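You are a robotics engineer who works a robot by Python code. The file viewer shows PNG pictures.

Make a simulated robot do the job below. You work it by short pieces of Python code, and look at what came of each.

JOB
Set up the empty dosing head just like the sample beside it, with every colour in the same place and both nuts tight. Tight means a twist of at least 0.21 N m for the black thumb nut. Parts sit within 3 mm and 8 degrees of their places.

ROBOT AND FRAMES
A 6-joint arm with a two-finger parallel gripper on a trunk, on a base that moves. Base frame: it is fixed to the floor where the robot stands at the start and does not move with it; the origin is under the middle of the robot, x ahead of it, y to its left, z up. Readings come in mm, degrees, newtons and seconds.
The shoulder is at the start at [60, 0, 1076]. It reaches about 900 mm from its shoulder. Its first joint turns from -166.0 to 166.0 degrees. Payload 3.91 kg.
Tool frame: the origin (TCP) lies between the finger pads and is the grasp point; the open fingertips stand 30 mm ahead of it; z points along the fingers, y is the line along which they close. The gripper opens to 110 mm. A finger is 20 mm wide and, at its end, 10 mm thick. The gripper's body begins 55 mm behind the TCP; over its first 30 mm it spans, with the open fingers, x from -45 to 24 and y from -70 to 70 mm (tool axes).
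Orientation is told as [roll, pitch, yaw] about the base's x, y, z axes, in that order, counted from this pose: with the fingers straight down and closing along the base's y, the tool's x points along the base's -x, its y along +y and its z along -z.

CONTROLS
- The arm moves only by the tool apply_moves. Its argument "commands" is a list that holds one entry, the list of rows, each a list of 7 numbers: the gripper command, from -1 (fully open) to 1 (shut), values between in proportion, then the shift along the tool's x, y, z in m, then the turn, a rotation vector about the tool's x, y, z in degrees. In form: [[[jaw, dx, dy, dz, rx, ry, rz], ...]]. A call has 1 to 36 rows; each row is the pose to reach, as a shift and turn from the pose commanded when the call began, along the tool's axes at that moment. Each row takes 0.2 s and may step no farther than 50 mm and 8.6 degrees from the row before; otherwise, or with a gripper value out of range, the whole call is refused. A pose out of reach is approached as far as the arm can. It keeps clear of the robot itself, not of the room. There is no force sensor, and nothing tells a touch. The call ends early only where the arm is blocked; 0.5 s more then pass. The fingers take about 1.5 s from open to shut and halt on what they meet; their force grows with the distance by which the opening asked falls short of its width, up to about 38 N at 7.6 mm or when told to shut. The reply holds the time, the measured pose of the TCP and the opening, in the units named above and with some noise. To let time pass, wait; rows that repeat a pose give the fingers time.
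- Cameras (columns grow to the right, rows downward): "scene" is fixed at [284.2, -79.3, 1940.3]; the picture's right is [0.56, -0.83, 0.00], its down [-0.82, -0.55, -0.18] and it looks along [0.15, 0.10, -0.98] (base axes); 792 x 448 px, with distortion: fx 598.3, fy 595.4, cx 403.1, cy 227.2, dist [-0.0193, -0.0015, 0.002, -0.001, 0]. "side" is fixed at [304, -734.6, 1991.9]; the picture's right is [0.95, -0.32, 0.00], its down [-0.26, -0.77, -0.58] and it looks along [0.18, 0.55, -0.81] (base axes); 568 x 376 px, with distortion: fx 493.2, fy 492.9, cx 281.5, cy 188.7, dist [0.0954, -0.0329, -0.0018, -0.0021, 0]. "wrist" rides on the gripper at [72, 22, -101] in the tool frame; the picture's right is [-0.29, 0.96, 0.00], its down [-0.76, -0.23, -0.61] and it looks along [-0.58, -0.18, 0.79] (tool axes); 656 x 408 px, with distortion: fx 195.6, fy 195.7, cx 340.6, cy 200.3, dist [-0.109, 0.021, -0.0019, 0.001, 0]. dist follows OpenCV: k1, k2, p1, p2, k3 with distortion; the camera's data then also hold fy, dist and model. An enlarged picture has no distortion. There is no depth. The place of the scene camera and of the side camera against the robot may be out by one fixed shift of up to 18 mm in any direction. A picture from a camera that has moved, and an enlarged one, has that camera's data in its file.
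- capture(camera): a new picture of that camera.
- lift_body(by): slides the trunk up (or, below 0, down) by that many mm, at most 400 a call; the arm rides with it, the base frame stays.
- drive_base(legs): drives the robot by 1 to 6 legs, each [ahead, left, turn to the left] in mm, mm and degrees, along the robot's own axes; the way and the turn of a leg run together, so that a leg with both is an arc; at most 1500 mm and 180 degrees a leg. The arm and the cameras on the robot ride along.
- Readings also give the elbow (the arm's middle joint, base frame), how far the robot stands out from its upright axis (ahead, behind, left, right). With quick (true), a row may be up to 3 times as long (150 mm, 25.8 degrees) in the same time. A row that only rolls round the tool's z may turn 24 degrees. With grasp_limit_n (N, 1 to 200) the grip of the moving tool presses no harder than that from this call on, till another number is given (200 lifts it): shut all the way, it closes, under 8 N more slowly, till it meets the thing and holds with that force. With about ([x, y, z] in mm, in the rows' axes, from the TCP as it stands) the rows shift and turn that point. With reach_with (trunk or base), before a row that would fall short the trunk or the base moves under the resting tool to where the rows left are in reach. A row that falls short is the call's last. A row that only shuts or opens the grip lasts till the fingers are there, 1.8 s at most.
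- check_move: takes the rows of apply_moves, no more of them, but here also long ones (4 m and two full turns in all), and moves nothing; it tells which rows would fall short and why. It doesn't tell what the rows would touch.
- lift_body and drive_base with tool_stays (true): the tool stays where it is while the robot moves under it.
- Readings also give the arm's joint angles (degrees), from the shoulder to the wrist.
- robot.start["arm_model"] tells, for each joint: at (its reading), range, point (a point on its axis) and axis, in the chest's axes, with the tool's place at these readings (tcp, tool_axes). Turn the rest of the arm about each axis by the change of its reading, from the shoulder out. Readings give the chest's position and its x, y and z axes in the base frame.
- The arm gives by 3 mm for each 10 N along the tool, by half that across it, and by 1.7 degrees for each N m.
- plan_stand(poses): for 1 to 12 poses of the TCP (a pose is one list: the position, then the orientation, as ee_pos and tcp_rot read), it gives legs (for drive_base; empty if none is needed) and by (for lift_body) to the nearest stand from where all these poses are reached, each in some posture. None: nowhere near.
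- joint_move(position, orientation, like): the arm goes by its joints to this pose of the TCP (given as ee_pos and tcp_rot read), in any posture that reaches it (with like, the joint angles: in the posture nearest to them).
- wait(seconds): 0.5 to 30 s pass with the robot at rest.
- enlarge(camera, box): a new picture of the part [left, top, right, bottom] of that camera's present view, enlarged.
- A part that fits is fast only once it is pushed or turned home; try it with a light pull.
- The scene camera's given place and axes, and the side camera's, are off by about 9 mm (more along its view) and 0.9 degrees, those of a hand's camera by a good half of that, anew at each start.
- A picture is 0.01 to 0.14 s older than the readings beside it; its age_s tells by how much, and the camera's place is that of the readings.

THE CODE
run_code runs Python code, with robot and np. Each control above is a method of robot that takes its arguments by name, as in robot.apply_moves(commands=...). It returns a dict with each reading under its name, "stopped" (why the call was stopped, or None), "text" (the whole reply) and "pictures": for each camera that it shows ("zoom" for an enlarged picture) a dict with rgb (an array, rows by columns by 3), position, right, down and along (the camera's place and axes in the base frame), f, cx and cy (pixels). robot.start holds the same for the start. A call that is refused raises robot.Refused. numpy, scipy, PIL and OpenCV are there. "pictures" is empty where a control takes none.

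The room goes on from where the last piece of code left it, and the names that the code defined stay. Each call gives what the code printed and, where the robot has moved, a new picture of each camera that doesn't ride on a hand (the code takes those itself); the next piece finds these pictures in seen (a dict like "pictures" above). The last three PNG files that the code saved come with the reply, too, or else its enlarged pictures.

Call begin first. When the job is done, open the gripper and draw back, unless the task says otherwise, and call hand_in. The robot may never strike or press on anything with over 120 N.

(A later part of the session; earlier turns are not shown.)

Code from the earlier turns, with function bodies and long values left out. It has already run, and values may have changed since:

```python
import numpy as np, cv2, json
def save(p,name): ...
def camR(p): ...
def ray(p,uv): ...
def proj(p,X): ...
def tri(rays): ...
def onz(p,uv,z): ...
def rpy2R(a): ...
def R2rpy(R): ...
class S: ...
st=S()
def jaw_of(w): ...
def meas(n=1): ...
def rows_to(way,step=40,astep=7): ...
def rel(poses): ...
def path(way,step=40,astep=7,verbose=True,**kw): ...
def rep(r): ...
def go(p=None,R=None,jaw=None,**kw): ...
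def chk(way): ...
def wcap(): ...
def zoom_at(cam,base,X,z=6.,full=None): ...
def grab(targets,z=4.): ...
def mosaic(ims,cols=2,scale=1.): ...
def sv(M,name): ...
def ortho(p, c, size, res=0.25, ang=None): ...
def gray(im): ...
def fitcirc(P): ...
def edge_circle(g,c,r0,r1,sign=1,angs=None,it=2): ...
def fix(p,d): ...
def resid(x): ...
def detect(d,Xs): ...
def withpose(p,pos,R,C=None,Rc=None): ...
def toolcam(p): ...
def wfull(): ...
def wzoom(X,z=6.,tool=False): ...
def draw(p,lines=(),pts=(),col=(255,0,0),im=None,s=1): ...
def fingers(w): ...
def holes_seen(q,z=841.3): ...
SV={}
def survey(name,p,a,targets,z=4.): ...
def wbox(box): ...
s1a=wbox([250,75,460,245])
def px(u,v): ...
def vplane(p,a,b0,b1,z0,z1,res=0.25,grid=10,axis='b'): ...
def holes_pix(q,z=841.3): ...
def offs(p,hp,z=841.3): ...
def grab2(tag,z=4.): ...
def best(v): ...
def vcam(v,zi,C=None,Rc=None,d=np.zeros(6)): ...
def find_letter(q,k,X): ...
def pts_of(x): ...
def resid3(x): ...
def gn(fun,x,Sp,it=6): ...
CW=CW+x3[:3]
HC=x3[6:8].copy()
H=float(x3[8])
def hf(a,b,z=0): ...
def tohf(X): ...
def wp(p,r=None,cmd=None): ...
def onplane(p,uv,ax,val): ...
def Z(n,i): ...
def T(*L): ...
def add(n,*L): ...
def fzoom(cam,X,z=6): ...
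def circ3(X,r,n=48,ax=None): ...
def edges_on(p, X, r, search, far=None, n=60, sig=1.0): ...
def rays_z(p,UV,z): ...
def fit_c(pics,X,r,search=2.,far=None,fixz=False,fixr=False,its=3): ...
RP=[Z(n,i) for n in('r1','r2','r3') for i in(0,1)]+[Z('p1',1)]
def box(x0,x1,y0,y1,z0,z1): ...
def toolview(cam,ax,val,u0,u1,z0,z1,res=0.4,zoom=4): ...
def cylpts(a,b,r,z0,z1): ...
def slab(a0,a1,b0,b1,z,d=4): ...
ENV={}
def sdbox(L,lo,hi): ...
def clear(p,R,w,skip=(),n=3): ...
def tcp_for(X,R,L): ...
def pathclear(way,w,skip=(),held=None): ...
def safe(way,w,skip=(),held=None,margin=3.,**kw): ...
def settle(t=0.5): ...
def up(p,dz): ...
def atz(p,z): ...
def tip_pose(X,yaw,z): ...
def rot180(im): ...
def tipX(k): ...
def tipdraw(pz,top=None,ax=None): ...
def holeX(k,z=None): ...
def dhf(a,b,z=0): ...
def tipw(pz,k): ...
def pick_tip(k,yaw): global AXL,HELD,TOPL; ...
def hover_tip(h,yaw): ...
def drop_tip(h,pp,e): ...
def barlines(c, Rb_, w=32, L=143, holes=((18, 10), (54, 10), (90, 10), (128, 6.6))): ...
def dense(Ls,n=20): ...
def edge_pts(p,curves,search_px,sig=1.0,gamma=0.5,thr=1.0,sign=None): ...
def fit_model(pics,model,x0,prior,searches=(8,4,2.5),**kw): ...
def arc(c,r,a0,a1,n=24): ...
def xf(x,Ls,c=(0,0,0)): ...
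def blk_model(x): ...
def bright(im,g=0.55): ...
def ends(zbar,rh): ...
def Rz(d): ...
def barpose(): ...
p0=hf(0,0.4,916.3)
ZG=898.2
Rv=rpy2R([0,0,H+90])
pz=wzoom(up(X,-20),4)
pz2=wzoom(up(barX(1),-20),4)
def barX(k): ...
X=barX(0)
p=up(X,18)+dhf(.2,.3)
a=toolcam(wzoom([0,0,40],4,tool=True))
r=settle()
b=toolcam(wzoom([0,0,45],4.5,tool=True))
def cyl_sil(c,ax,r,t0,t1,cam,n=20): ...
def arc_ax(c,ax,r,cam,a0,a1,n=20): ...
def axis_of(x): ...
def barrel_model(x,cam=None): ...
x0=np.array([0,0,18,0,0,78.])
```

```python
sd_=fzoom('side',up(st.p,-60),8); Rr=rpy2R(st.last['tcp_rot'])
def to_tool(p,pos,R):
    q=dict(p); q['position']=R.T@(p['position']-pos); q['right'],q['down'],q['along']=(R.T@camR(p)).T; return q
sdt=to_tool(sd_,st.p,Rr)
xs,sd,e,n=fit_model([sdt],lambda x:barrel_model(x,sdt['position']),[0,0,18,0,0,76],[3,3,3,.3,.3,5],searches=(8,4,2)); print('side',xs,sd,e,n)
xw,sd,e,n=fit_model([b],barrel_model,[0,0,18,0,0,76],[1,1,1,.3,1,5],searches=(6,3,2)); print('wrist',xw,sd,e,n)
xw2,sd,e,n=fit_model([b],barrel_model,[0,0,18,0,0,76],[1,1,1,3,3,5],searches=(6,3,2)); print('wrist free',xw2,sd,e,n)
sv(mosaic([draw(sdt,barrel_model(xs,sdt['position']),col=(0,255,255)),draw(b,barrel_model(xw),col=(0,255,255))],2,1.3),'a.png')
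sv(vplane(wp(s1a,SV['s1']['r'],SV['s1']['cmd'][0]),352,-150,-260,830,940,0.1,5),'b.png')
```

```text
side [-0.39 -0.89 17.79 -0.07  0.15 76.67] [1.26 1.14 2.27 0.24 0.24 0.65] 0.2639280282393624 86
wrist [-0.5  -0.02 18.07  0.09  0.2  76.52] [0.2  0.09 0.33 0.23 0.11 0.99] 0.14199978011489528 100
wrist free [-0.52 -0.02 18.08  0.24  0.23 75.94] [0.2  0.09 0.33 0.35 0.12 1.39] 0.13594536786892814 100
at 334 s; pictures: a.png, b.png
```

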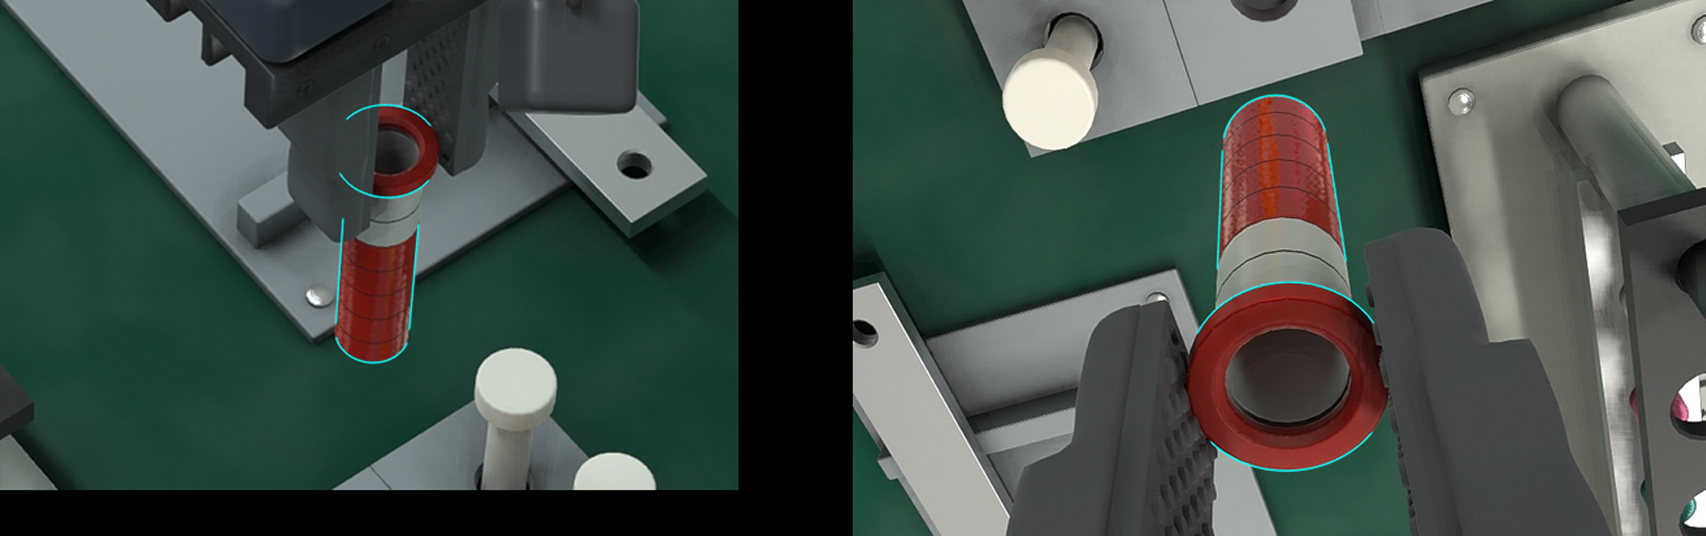

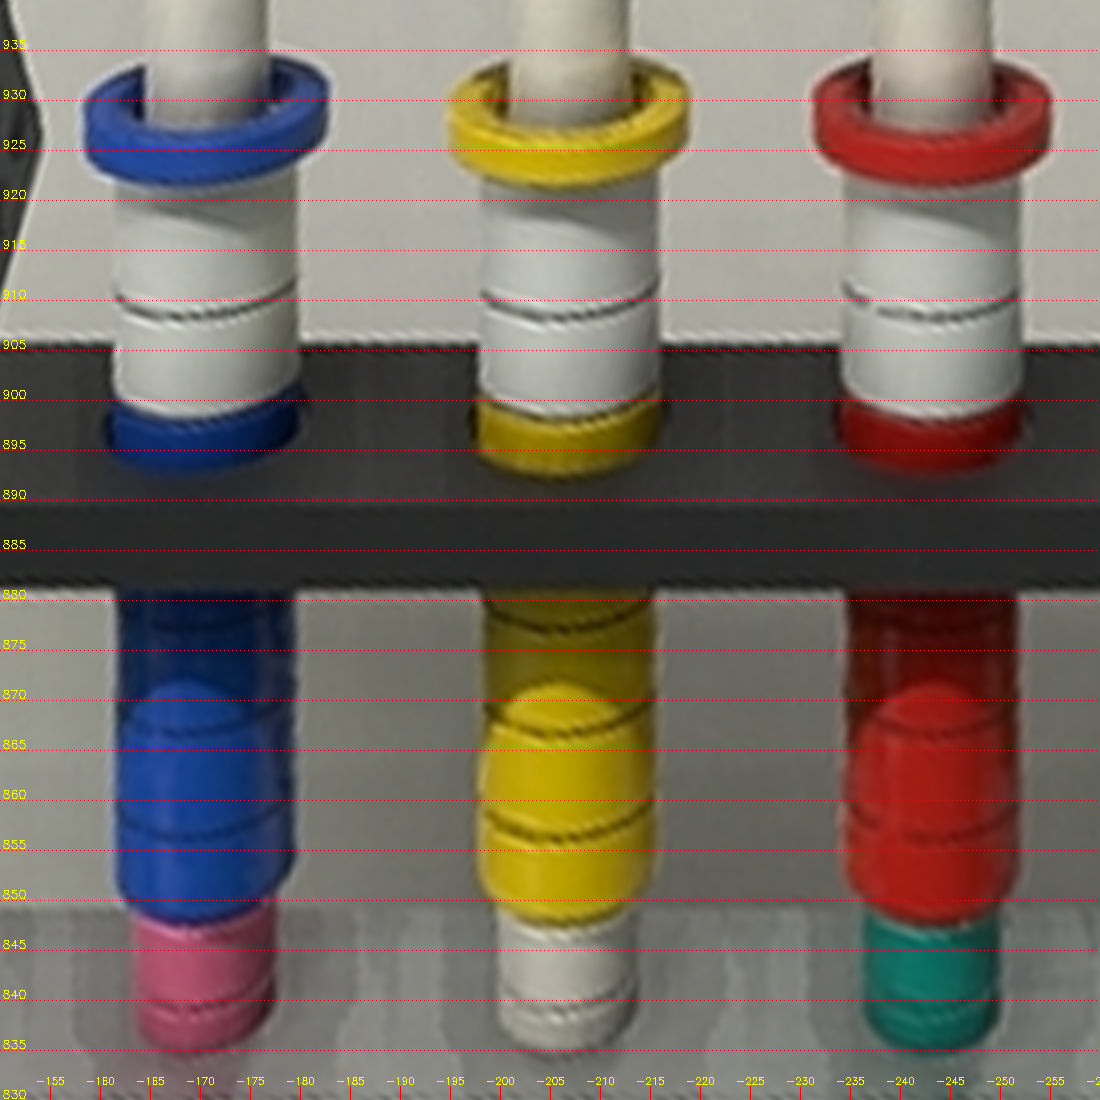

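```python
EA=dhf(1,0);EB=dhf(0,1);EZ=np.array([0,0,1.])
def w_from_h(L): return np.array([HC[0],HC[1],0])+np.outer(L[:,0],EA)+np.outer(L[:,1],EB)+np.outer(L[:,2],EZ)
def guide_model_fn(holes,bspan,arcs=None):
    def m(x):
        Ls=[np.linspace([s*16,bspan[0],0],[s*16,bspan[1],0],40) for s in(1,-1)]
        for k in holes:
            a0,a1=(0,350) if arcs is None or k not in arcs else arcs[k]
            Ls.append(arc([0,90-36*k,0],10.3,a0,a1,36))
        Ls=xf(np.r_[x[:3],0,0,x[3]],Ls,np.array([0,np.mean(bspan),0]))
        return [w_from_h(L+[0,0,ZG]) for L in Ls]
    return m
def barrel_in_hand(x0=None):
    b=toolcam(wzoom([0,0,45],4.5,tool=True))
    x,sd,e,n=fit_model([b],barrel_model,[0,0,18,0,0,76.5] if x0 is None else x0,[1,1,1,3,3,.05],searches=(10,5,3,2)); print('barrel',x[:5],round(e,2),n)
    return x,draw(b,barrel_model(x),col=(0,255,255))
def guide_seen(h,side):
    # side: +1 camera toward -b
    b=90-36*h
    pz=[wzoom(hf(0,b-side*10,ZG),5),wzoom(hf(0,b-side*45,ZG),5)]
    hs=[k for k in(h,h+side,h+2*side) if 0<=k<6 and 'hb%d'%k not in ENV]
    arcs={h:(170,370) if side>0 else (-10,190)}
    m=guide_model_fn(hs,(b-side*60 if abs(b-side*60)<140 else -side*140,b+side*5),arcs)
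    x,sd,e,n=fit_model(pz,m,[0,0,0,0],[2,2,.4,.1],searches=(8,4,2)); print('guide',x,sd,round(e,2),n)
    return x,draw(pz[0],m(x),col=(0,255,255),im=bright(pz[0]['rgb'],.7))
xB=xw.copy()
HELD=(np.array([[0,0,z] for z in(20,40,60,80,100)],float),9.)
def barrel_tcp(h,zbot,x,R,off=np.zeros(3)):
    return hf(0,90-36*h,zbot)+off-R@(x[:3]+axis_of(x)*76.5)
h=2; p=barrel_tcp(h,ZG+15,xB,Rv)
safe([(atz(st.p,1110),Rv),(atz(p,1110),Rv),(up(p,10),Rv),(p,Rv,None,5)],24,held=HELD,skip=('guide',))
settle(); xB,i1=barrel_in_hand(xB); g,i2=guide_seen(h,1)
sv(mosaic([i1,i2],2,1.2),'a.png')
```

```text
clearance (44.2, 'postR', 'held')
t 337.2 pos [470.3, 100.1, 1007.4] rot [0.1, 0.2, 106.6] err [-0.4  -0.33 -0.37] [-0.22  0.04 -0.07] w 23.2 q [-13.8, 28.5, 0.0, 91.9, -0.2, 59.6, -92.7]
barrel [-0.58 -0.06 18.26 -0.02  0.18] 0.21 100
guide [-0.57  0.26 -0.31 -0.06] [0.03 0.07 0.24 0.06] 0.27 283
at 338 s; pictures: scene, side, a.png
```

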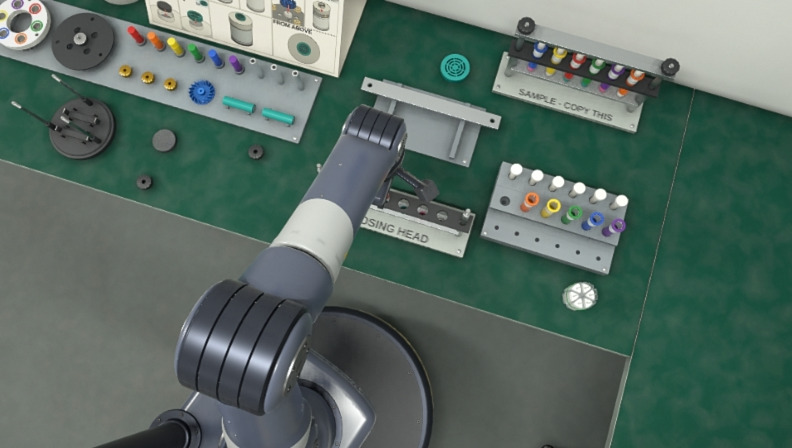

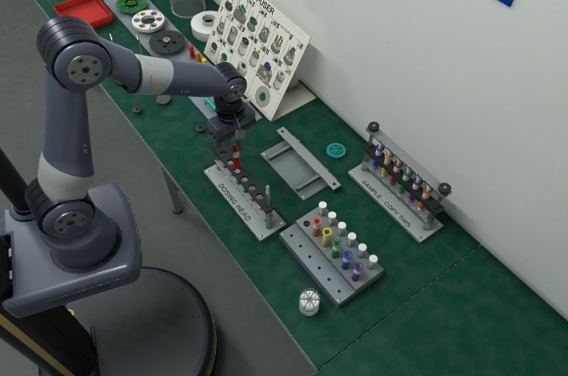

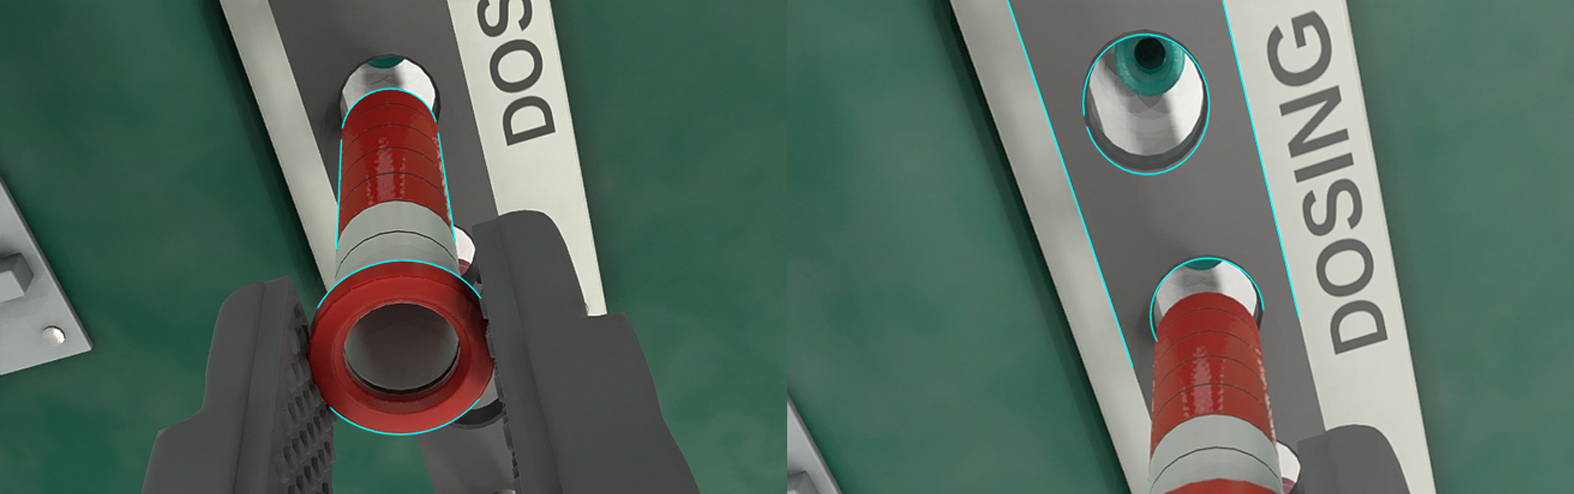

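```python
def cur():
    r=st.last; return 0.65*st.p+0.35*np.array(r['ee_pos']), rpy2R(r['tcp_rot'])
def flange_model(x,cam=None,tmax=40):
    cam=CW if cam is None else cam
    c=x[:3];ax=axis_of(x)
    return [arc_ax(c,ax,12,cam,125,235),arc_ax(c+4*ax,ax,12,cam,-60,60)]+cyl_sil(c,ax,9,19,tmax,cam)
def flange_in_hand(x0,tmax=30):
    b=toolcam(wzoom([0,0,40],4.5,tool=True))
    x,sd,e,n=fit_model([b],lambda x:flange_model(x,None,tmax),x0[:5],[1,1,1,.3,1],searches=(10,5,2)); print('flange',x-x0[:5],round(e,2),n)
    return x,draw(b,flange_model(x0,None,tmax),col=(0,255,255))
tp,tR=cur(); bot=tohf(tp+tR@(xB[:3]+axis_of(xB)*76.5)); mis=bot[:2]-np.array([g[0],90-36*h+g[1]-0.2]); print(bot,mis)
p=st.p-dhf(*mis)
go(up(p,-11),step=3); go(up(p,-21),step=2); settle(); _,i1=flange_in_hand(xB,65)
zf=930.4+xB[2]
go(atz(p,zf+13),step=4); settle(); _,i2=flange_in_hand(xB,40)
go(atz(p,zf+3),step=2); settle(); _,i3=flange_in_hand(xB,30)
sv(mosaic([i1,i2,i3,fzoom('side',hf(0,90-36*h,870),6)],2),'a.png')
```

```text
[ -0.31  17.8  913.02] [ 0.25 -0.26]
t 338.8 pos [468.8, 100.7, 997.6] rot [0.1, 0.2, 106.6] err [-1.58  0.1   0.83] [-0.22  0.04 -0.07] w 23.2 q [-13.8, 29.6, 0.0, 92.8, -0.2, 57.7, -92.7]
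t 340.1 pos [469.3, 101.3, 985.5] rot [0.1, 0.2, 106.6] err [-1.08  0.7  -1.27] [-0.22  0.04 -0.07] w 23.2 q [-13.8, 30.5, 0.0, 93.5, -0.2, 56.0, -92.7]
flange [ 0.01  0.01 -0.05  0.02 -0.02] 0.21 80
t 342.3 pos [470.4, 100.5, 960.4] rot [0.1, 0.2, 106.6] err [ 0.02 -0.1  -1.26] [-0.22  0.04 -0.07] w 23.2 q [-13.9, 33.2, 0.0, 94.5, -0.2, 52.3, -92.6]
flange [ 0.02  0.02 -0.03  0.04  0.  ] 0.22 80
t 344.3 pos [469.5, 100.3, 950.8] rot [0.1, 0.2, 106.6] err [-0.88 -0.3  -0.86] [-0.22  0.04 -0.07] w 23.2 q [-13.8, 34.3, 0.0, 95.1, -0.2, 50.7, -92.6]
flange [ 0.11 -0.   -0.19  0.05  0.09] 0.15 80
at 345 s; pictures: scene, side, a.png
```

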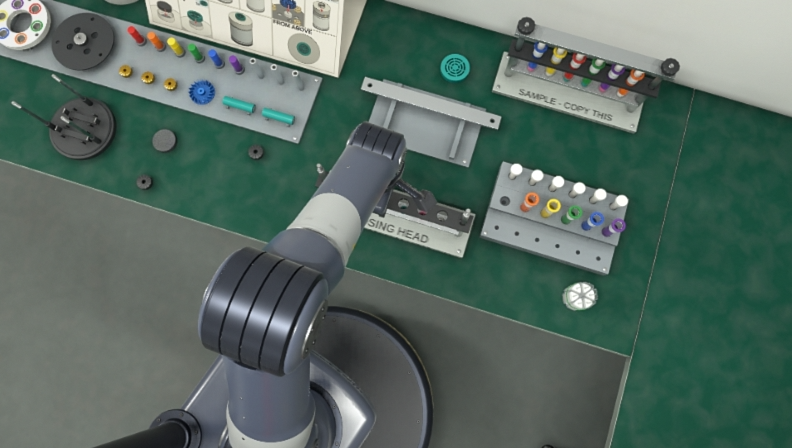

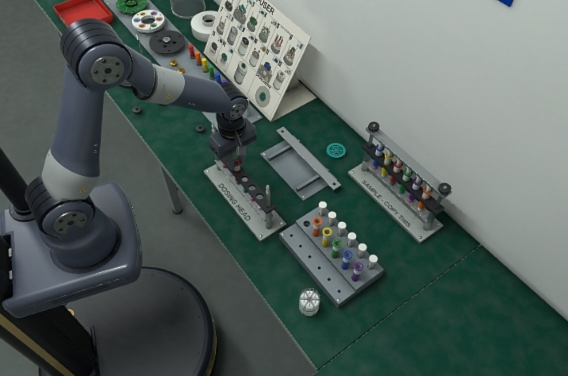

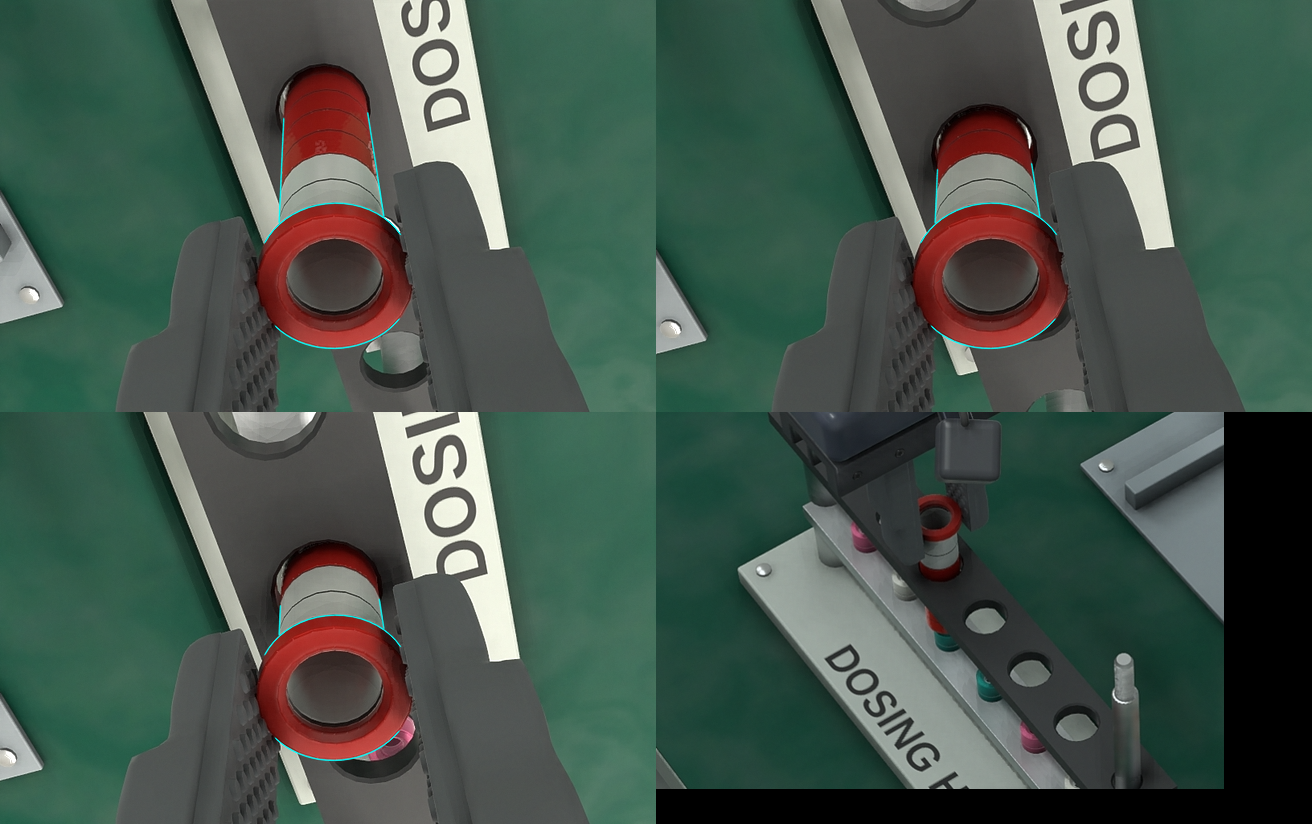

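```python
def rel_height(h,side,x0):
    b=90-36*h
    pz=[wzoom(hf(0,b-side*30,ZG),5),wzoom(hf(0,b-side*65,ZG),5)]
    hs=[k for k in(h+side,h+2*side) if 0<=k<6 and 'hb%d'%k not in ENV]
    m=guide_model_fn(hs,(b-side*80 if abs(b-side*80)<140 else -side*140,b-side*14))
    g,sd,e,n=fit_model(pz,m,[0,0,0,0],[2,2,3,.2],searches=(12,6,3,2))
    pf=toolcam(wzoom([0,0,30],6,tool=True))
    x,sd2,e2,n2=fit_model([pf],lambda x:flange_model(x,None,28),x0[:5],[1,1,3,.1,.5],searches=(14,6,2))
    tp,tR=cur(); F=tohf(tp+tR@x[:3]); print('guide',g,round(sd[2],2),'flange',F,'in tool',x[:3],'height above guide',round(F[2]-ZG-g[2],2))
rel_height(h,1,xB)
for dz in(0,-1.5,-3):
    go(atz(p,zf+dz),step=1); settle(); rel_height(h,1,xB)
go(atz(p,zf),step=1.5); go(jaw=jaw_of(34)); settle(); rel_height(h,1,xB)
sv(mosaic([wzoom([0,0,40],4.5,tool=True),fzoom('side',hf(0,90-36*h,870),6)],2),'a.png')
```

```text
guide [-0.2  -0.45  0.11 -0.02] 0.15 flange [ -0.36  18.28 933.32] in tool [-0.44 -0.03 18.04] height above guide 35.01
t 345.6 pos [470.2, 100.7, 948.9] rot [0.1, 0.2, 106.6] err [-0.18  0.1   0.24] [-0.22  0.04 -0.07] w 23.2 q [-13.8, 34.6, 0.0, 95.1, -0.2, 50.3, -92.7]
guide [-0.52 -0.13 -0.02 -0.07] 0.15 flange [ -0.04  18.29 930.7 ] in tool [-0.43 -0.05 18.04] height above guide 32.52
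t 346.7 pos [471.7, 101.4, 948.9] rot [0.1, 0.2, 106.6] err [1.32 0.8  1.74] [-0.22  0.04 -0.07] w 23.2 q [-13.8, 34.7, 0.0, 95.1, -0.2, 50.2, -92.6]
guide [ 0.2  -0.22 -0.19 -0.07] 0.15 flange [  0.54  18.37 929.75] in tool [-0.41 -0.05 18.02] height above guide 31.74
t 347.8 pos [471.5, 101.5, 948.8] rot [0.0, 0.2, 106.6] err [1.12 0.9  3.14] [-0.19 -0.06 -0.07] w 23.2 q [-13.8, 34.7, 0.0, 95.1, -0.3, 50.1, -92.6]
guide [ 0.19 -0.26 -1.1  -0.07] 0.15 flange [  0.51  18.4  928.76] in tool [-0.4  -0.05 18.  ] height above guide 31.65
t 349.0 pos [471.2, 101.6, 949.1] rot [0.1, 0.2, 106.6] err [0.82 1.   0.44] [-0.22  0.04 -0.07] w 23.2 q [-13.9, 34.6, 0.0, 95.2, -0.2, 50.2, -92.6]
t 349.5 pos [470.4, 101.1, 949.0] rot [0.1, 0.3, 106.6] err [0.02 0.5  0.34] [-0.32  0.01 -0.07] w 34.1 q [-13.8, 34.7, 0.0, 95.0, -0.3, 50.4, -92.7]
guide [-0.07  0.32  0.18 -0.06] 0.15 flange [ -0.53  18.59 930.06] in tool [-0.61  0.56 18.75] height above guide 31.68
at 350 s; pictures: scene, side, a.png
```

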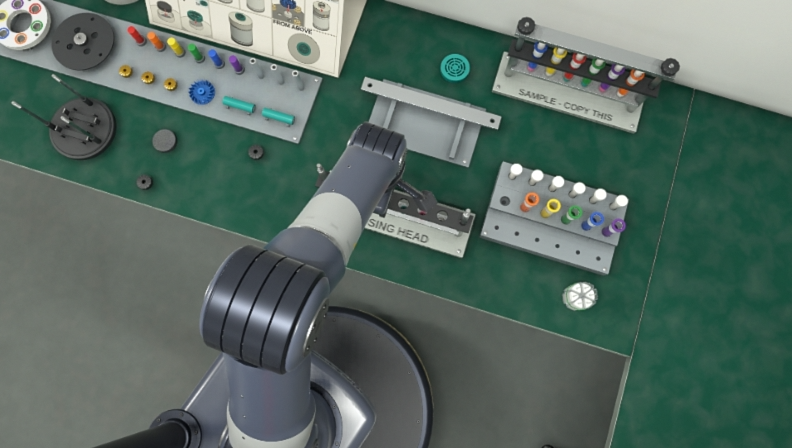

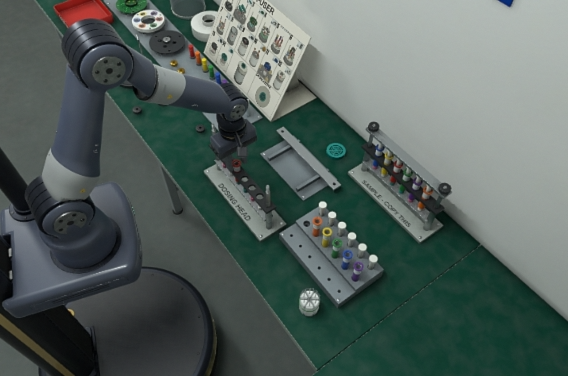

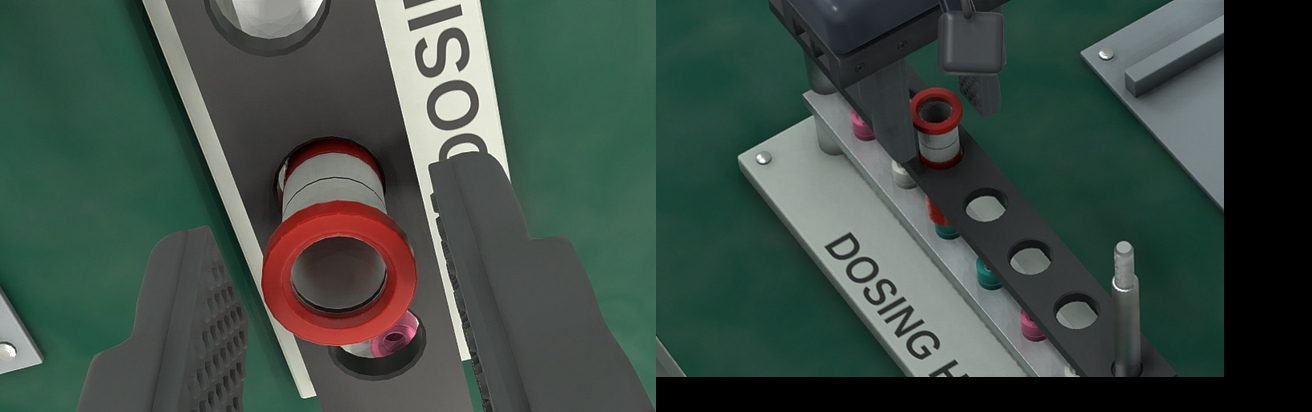

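```python
def mark_barrel(h): ENV['hb%d'%h]=np.vstack([cylpts(0,90-36*h,9,ZG,926),cylpts(0,90-36*h,12,926,930.2)])
mark_barrel(2)
def pick_barrel(k):
    global xB
    X=barX(k); p=up(X,18); zt=1045
    safe([(up(st.p,20),st.R,jaw_of(34),6),(atz(st.p,zt),st.R),(atz(p,zt),Rv),(up(p,18),Rv)],34,margin=2.5,verbose=False)
    settle(); pz=wzoom(X,5); o=fit_c([pz],X,12,1.5,1,fixz=True,fixr=True); e=o[0]-X; print('barrel seen off by',tohf(o[0])-tohf(X),np.round(o[2:],2))
    if np.linalg.norm(e)>1.8: sv(pz,'a.png'); raise RuntimeError('look')
    p=p+0.7*e
    go(p,step=4,verbose=False); go(jaw=1,grasp_limit_n=20,verbose=False); r=settle(); print('width',r['gripper_width']); assert 22.3<r['gripper_width']<24.5
    go(up(p,45),step=5,verbose=False); go(up(p,100),step=15,verbose=False); del ENV['bar%d'%k]; settle()
    xB,im=barrel_in_hand(); return im
def hover_barrel(h):
    global xB
    p=barrel_tcp(h,ZG+15,xB,Rv); mid=hf(60,-200,1110)
    safe([(mid,Rv),(atz(p,1110),Rv),(up(p,30),Rv),(p,Rv,None,6)],24,held=HELD,skip=('guide',),verbose=False)
    settle(); xB,i1=barrel_in_hand(xB); g,i2=guide_seen(h,1)
    tp,tR=cur(); bot=tohf(tp+tR@(xB[:3]+axis_of(xB)*76.5)); mis=bot[:2]-np.array([g[0],90-36*h+g[1]-0.2]); print('misalignment',mis)
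    return mis,i1,i2
def seat_barrel(h,mis):
    assert np.linalg.norm(mis)<2 and np.abs(xB[3:5]).max()<1.
    p=st.p-dhf(*mis); zf=930.1+xB[2]
    go(up(p,-11),step=3,verbose=False); go(up(p,-21),step=2,verbose=False); settle(); x,i1=flange_in_hand(xB,65)
    assert abs(x[2]-xB[2])<1
    go(atz(p,zf+13),step=4,verbose=False); go(atz(p,zf+2),step=2); settle(); x,i2=flange_in_hand(xB,30)
    assert abs(x[2]-xB[2])<1
    go(atz(p,zf-2.5),step=1); settle(); go(atz(p,zf),step=1.5,verbose=False); go(jaw=jaw_of(34),verbose=False); settle(); rel_height(h,1,xB); mark_barrel(h)
    return wzoom([0,0,40],4.5,tool=True)
i0=pick_barrel(4); mis,i1,i2=hover_barrel(0)
sv(mosaic([i0,i1,i2]),'a.png')
```

```text
clearance (5.0, 'hb2', 'ftip')
barrel seen off by [ 0.07  0.15 -0.  ] [ 0.04 33.  ]
width 23.0
barrel [-0.42 -0.02 19.04 -0.16 -0.46] 0.3 100
clearance (22.1, 'bar3', 'held')
barrel [-0.36 -0.03 18.86 -0.08 -0.51] 0.15 100
guide [ 0.03  0.67  0.08 -0.05] [0.03 0.08 0.24 0.06] 0.18 246
misalignment [ 0.21 -1.22]
at 368 s; pictures: scene, side, a.png
```

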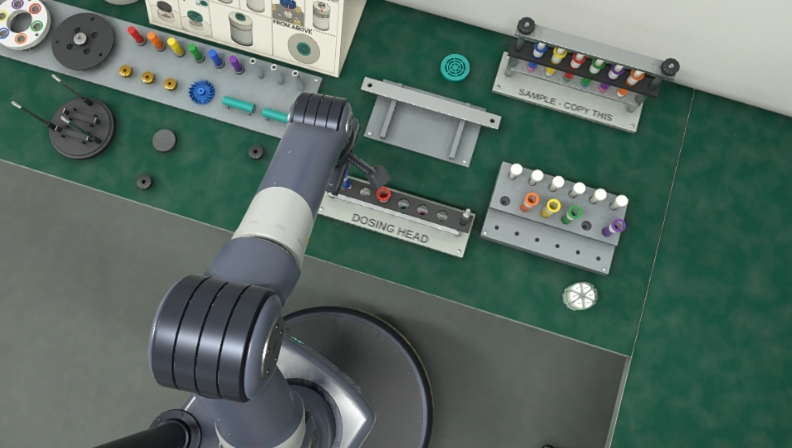

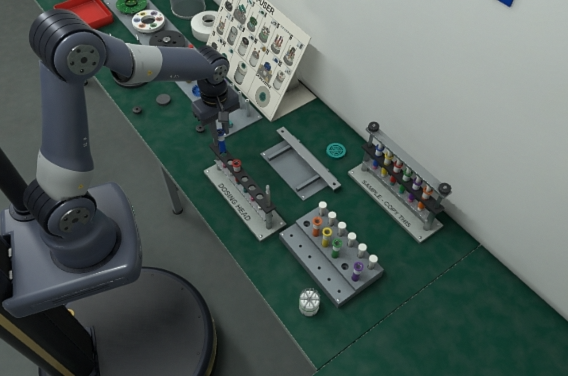

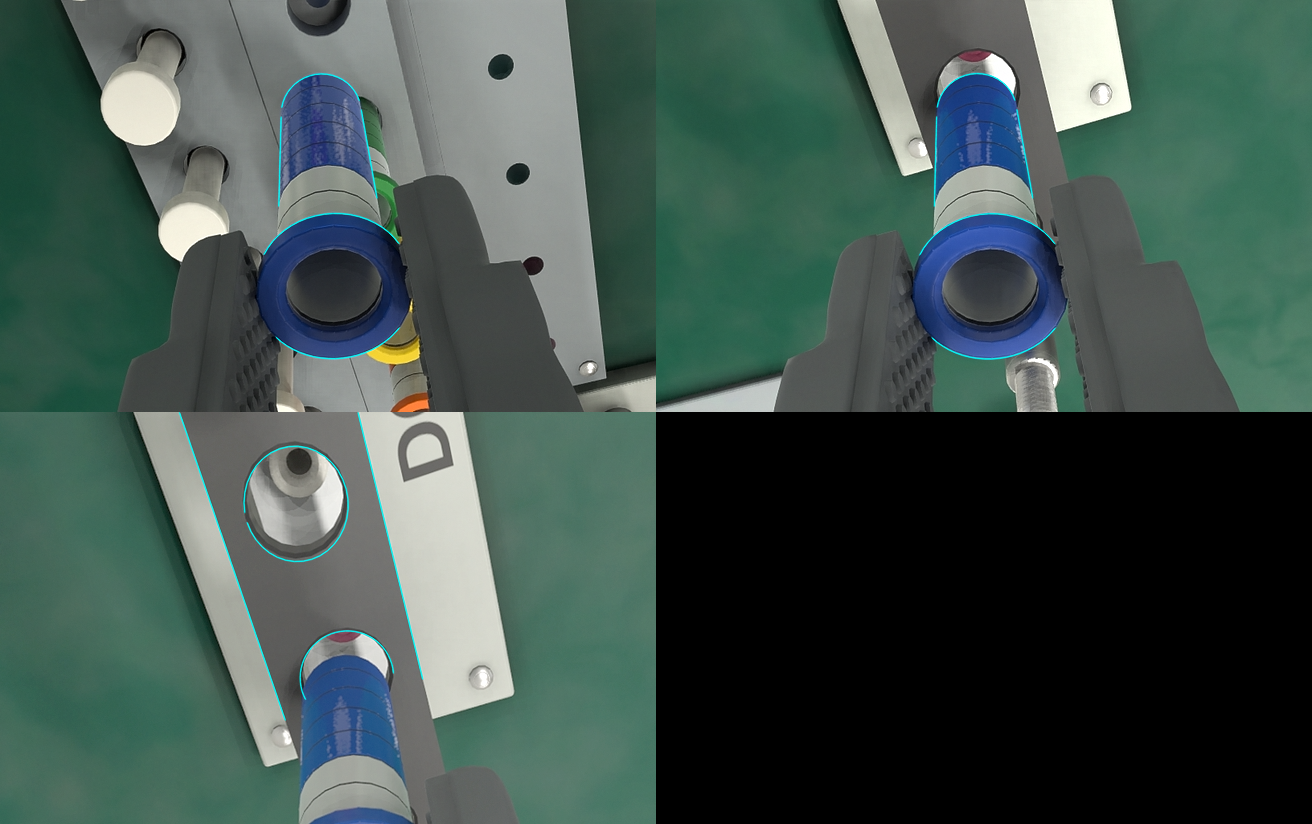

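```python
a=seat_barrel(0,mis+[0,0.35])
i0=pick_barrel(2); mis,i1,i2=hover_barrel(1)
sv(mosaic([a,i0,i1,i2]),'a.png')
```

```text
flange [ 0.08  0.01 -0.16  0.03  0.  ] 0.18 80
t 373.9 pos [449.0, 169.0, 951.1] rot [0.1, 0.1, 106.6] err [ 0.18 -0.67  0.14] [-0.12  0.07 -0.07] w 23.0 q [-23.5, 34.5, 0.0, 94.7, 0.0, 50.8, -83.2]
flange [ 0.25  0.   -0.39  0.1   0.17] 0.2 80
t 375.6 pos [448.8, 169.9, 948.3] rot [0.0, 0.1, 106.6] err [-0.02  0.23  1.84] [-0.1  -0.03 -0.07] w 23.0 q [-23.6, 34.9, 0.0, 94.8, -0.1, 50.3, -83.0]
guide [-0.9   1.44 -0.39 -0.06] 0.21 flange [ -0.91  91.21 929.81] in tool [-0.88 -0.26 19.16] height above guide 32.0
clearance (4.2, 'hb0', 'ftip')
barrel seen off by [0.19 0.98 0.  ] [ 0.03 33.  ]
width 22.9
barrel [-0.21 -0.01 18.66  0.06 -0.61] 0.34 100
clearance (14.9, 'hb2', 'held')
barrel [-0.22 -0.04 18.7   0.09 -0.57] 0.23 99
guide [-0.18 -0.3  -0.13 -0.  ] [0.03 0.1  0.26 0.06] 0.21 209
misalignment [-0.23  0.63]
at 394 s; pictures: scene, side, a.png
```

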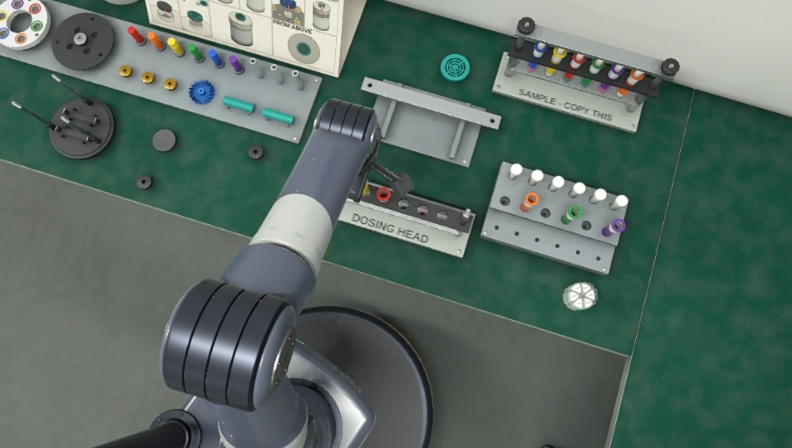

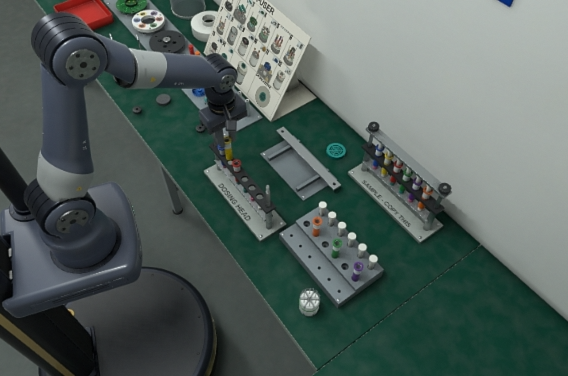

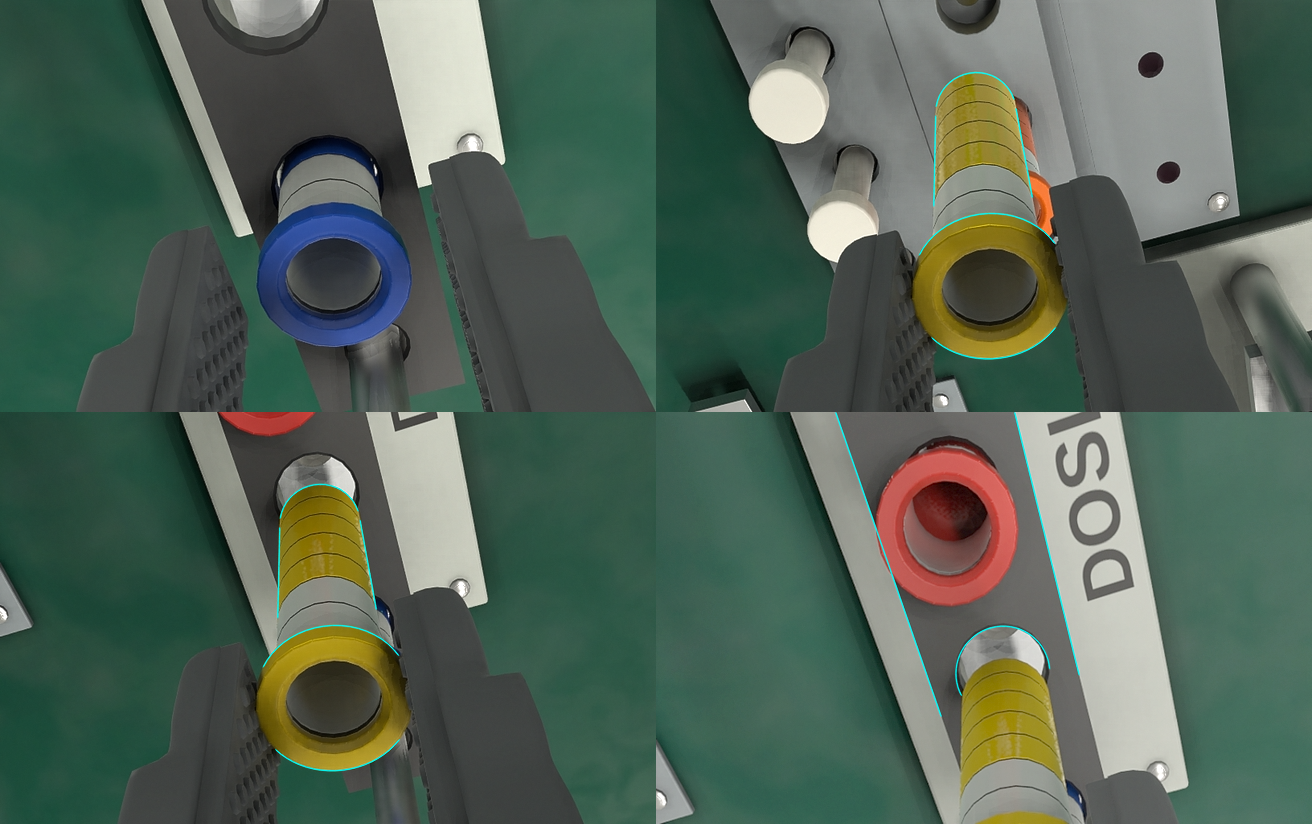

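```python
a=seat_barrel(1,mis)
i0=pick_barrel(3); mis,i1,i2=hover_barrel(3)
b=seat_barrel(3,mis+[0,0.2])
sv(mosaic([a,i1,i2,b]),'a.png')
```

```text
flange [ 0.07  0.03 -0.15  0.03  0.07] 0.16 80
t 401.5 pos [458.9, 134.5, 949.9] rot [0.0, 0.0, 106.6] err [-0.77  0.2  -0.9 ] [ 0.    0.   -0.07] w 22.9 q [-18.5, 34.2, 0.0, 95.4, 0.1, 50.4, -88.2]
flange [ 0.15  0.01 -0.3   0.06  0.19] 0.15 80
t 403.1 pos [458.9, 134.7, 949.1] rot [0.1, -0.1, 106.6] err [-0.77  0.4   2.8 ] [ 0.07  0.12 -0.07] w 22.9 q [-18.4, 34.6, 0.0, 95.3, 0.2, 50.1, -88.4]
guide [-0.4  -0.44  0.34 -0.03] 0.19 flange [ -0.22  54.41 930.4 ] in tool [-0.85 -0.77 18.68] height above guide 31.86
clearance (4.4, 'hb1', 'ftip')
barrel seen off by [0.09 1.06 0.  ] [ 0.03 33.  ]
width 23.0
barrel [ 0.26 -0.09 18.42  0.18 -0.44] 0.2 100
clearance (14.5, 'hb2', 'held')
barrel [ 0.43 -0.05 18.09  0.17 -0.45] 0.24 100
guide [ 0.29 -1.26  0.1  -0.01] [0.03 0.05 0.21 0.05] 0.11 277
misalignment [-0.65  1.15]
flange [ 0.02  0.04 -0.04 -0.09  0.02] 0.35 80
t 429.0 pos [481.0, 65.8, 950.0] rot [0.3, 0.0, 106.6] err [ 0.09  0.4  -0.19] [-0.09  0.29 -0.07] w 23.0 q [-8.7, 35.0, 0.0, 94.1, 0.1, 51.1, -97.9]
flange [ 0.23  0.04 -0.42 -0.15  0.32] 0.26 80
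t 430.6 pos [479.2, 65.6, 948.3] rot [0.2, 0.1, 106.6] err [-1.71  0.2   2.61] [-0.15  0.16 -0.07] w 23.0 q [-8.8, 35.3, 0.0, 94.3, 0.0, 50.6, -97.9]
guide [-0.05 -0.84 -0.17 -0.02] 0.15 flange [ -0.18 -18.09 929.89] in tool [-0.74 -0.14 18.48] height above guide 31.86
at 433 s; pictures: scene, side, a.png
```

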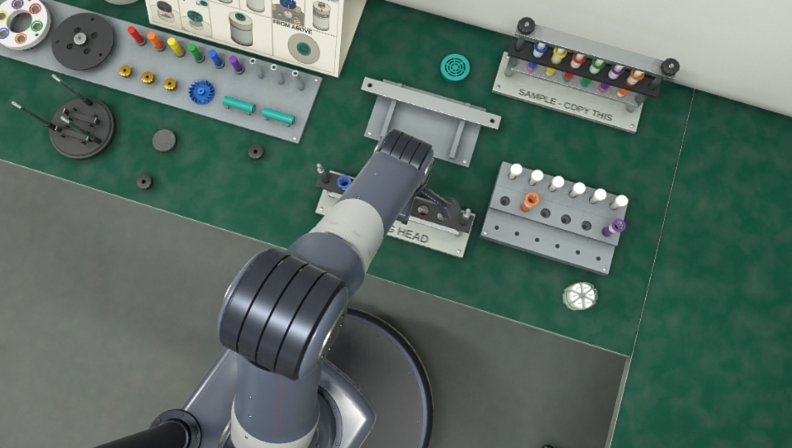

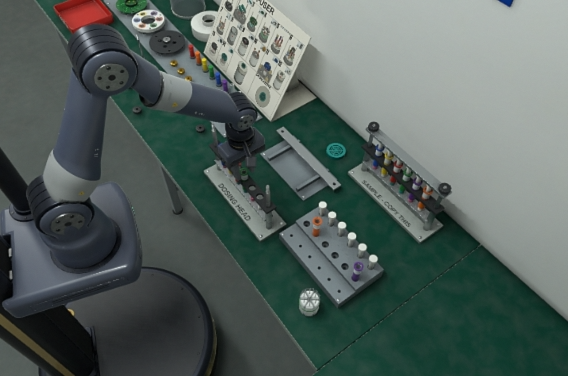

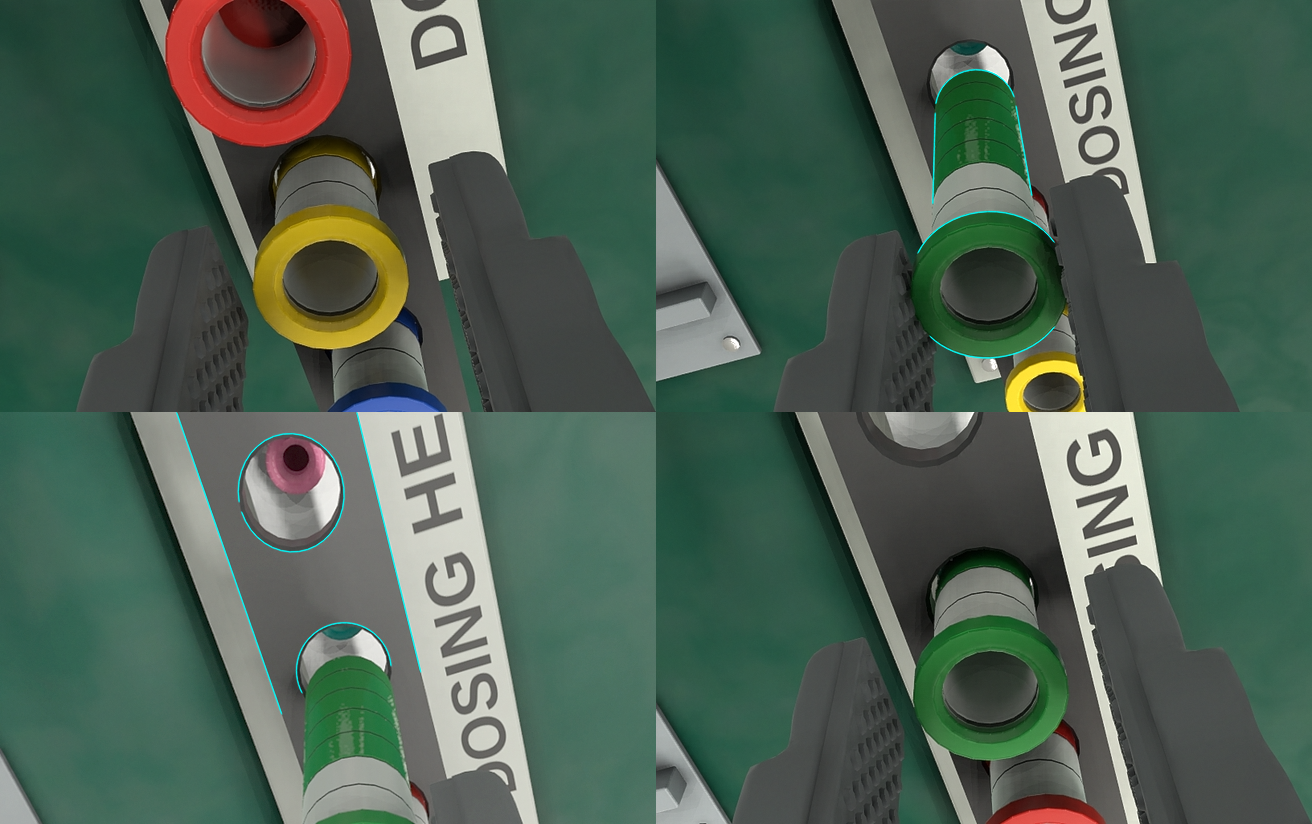

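```python
i0=pick_barrel(5); mis,i1,i2=hover_barrel(4)
b=seat_barrel(4,mis+[0,0.2])
i0=pick_barrel(1); mis,i3,i4=hover_barrel(5)
sv(mosaic([i2,b,i3,i4]),'a.png')
```

```text
clearance (5.0, 'hb3', 'ftip')
barrel seen off by [-0.14  0.67  0.  ] [ 0.04 33.  ]
width 23.2
barrel [-0.35 -0.02 18.88  0.02 -0.8 ] 0.24 100
clearance (15.4, 'hb3', 'held')
barrel [-0.32 -0.05 18.79  0.07 -0.83] 0.25 100
guide [-0.55 -0.09 -0.32  0.  ] [0.03 0.07 0.24 0.06] 0.21 252
misalignment [1.12 0.55]
flange [ 0.1   0.04 -0.21 -0.01  0.  ] 0.24 80
t 456.3 pos [489.9, 29.6, 951.1] rot [0.0, -0.1, 106.7] err [ 0.69 -0.49  0.21] [0.1  0.03 0.03] w 23.2 q [-3.9, 35.3, 0.0, 93.3, 0.0, 51.4, -102.7]
flange [ 0.26  0.04 -0.49 -0.07  0.09] 0.17 80
t 457.9 pos [489.6, 29.0, 949.3] rot [0.0, -0.1, 106.7] err [ 0.39 -1.09  2.91] [0.1  0.03 0.03] w 23.2 q [-3.9, 35.7, 0.0, 93.4, 0.0, 50.9, -102.7]
guide [-0.74  0.06  0.79 -0.02] 0.2 flange [ -0.93 -54.38 931.09] in tool [-1.12 -1.41 18.01] height above guide 32.11
clearance (2.8, 'hb4', 'ftip')
barrel seen off by [-0.06  0.79  0.  ] [ 0.04 33.  ]
width 23.2
barrel [-0.44 -0.03 18.45 -0.01 -0.34] 0.21 100
clearance (15.5, 'hb4', 'held')
barrel [-0.41 -0.02 18.44  0.06 -0.38] 0.24 100
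guide [-0.24  0.25  0.1   0.  ] [0.03 0.11 0.27 0.07] 0.17 186
misalignment [0.54 0.26]
at 474 s; pictures: scene, side, a.png
```

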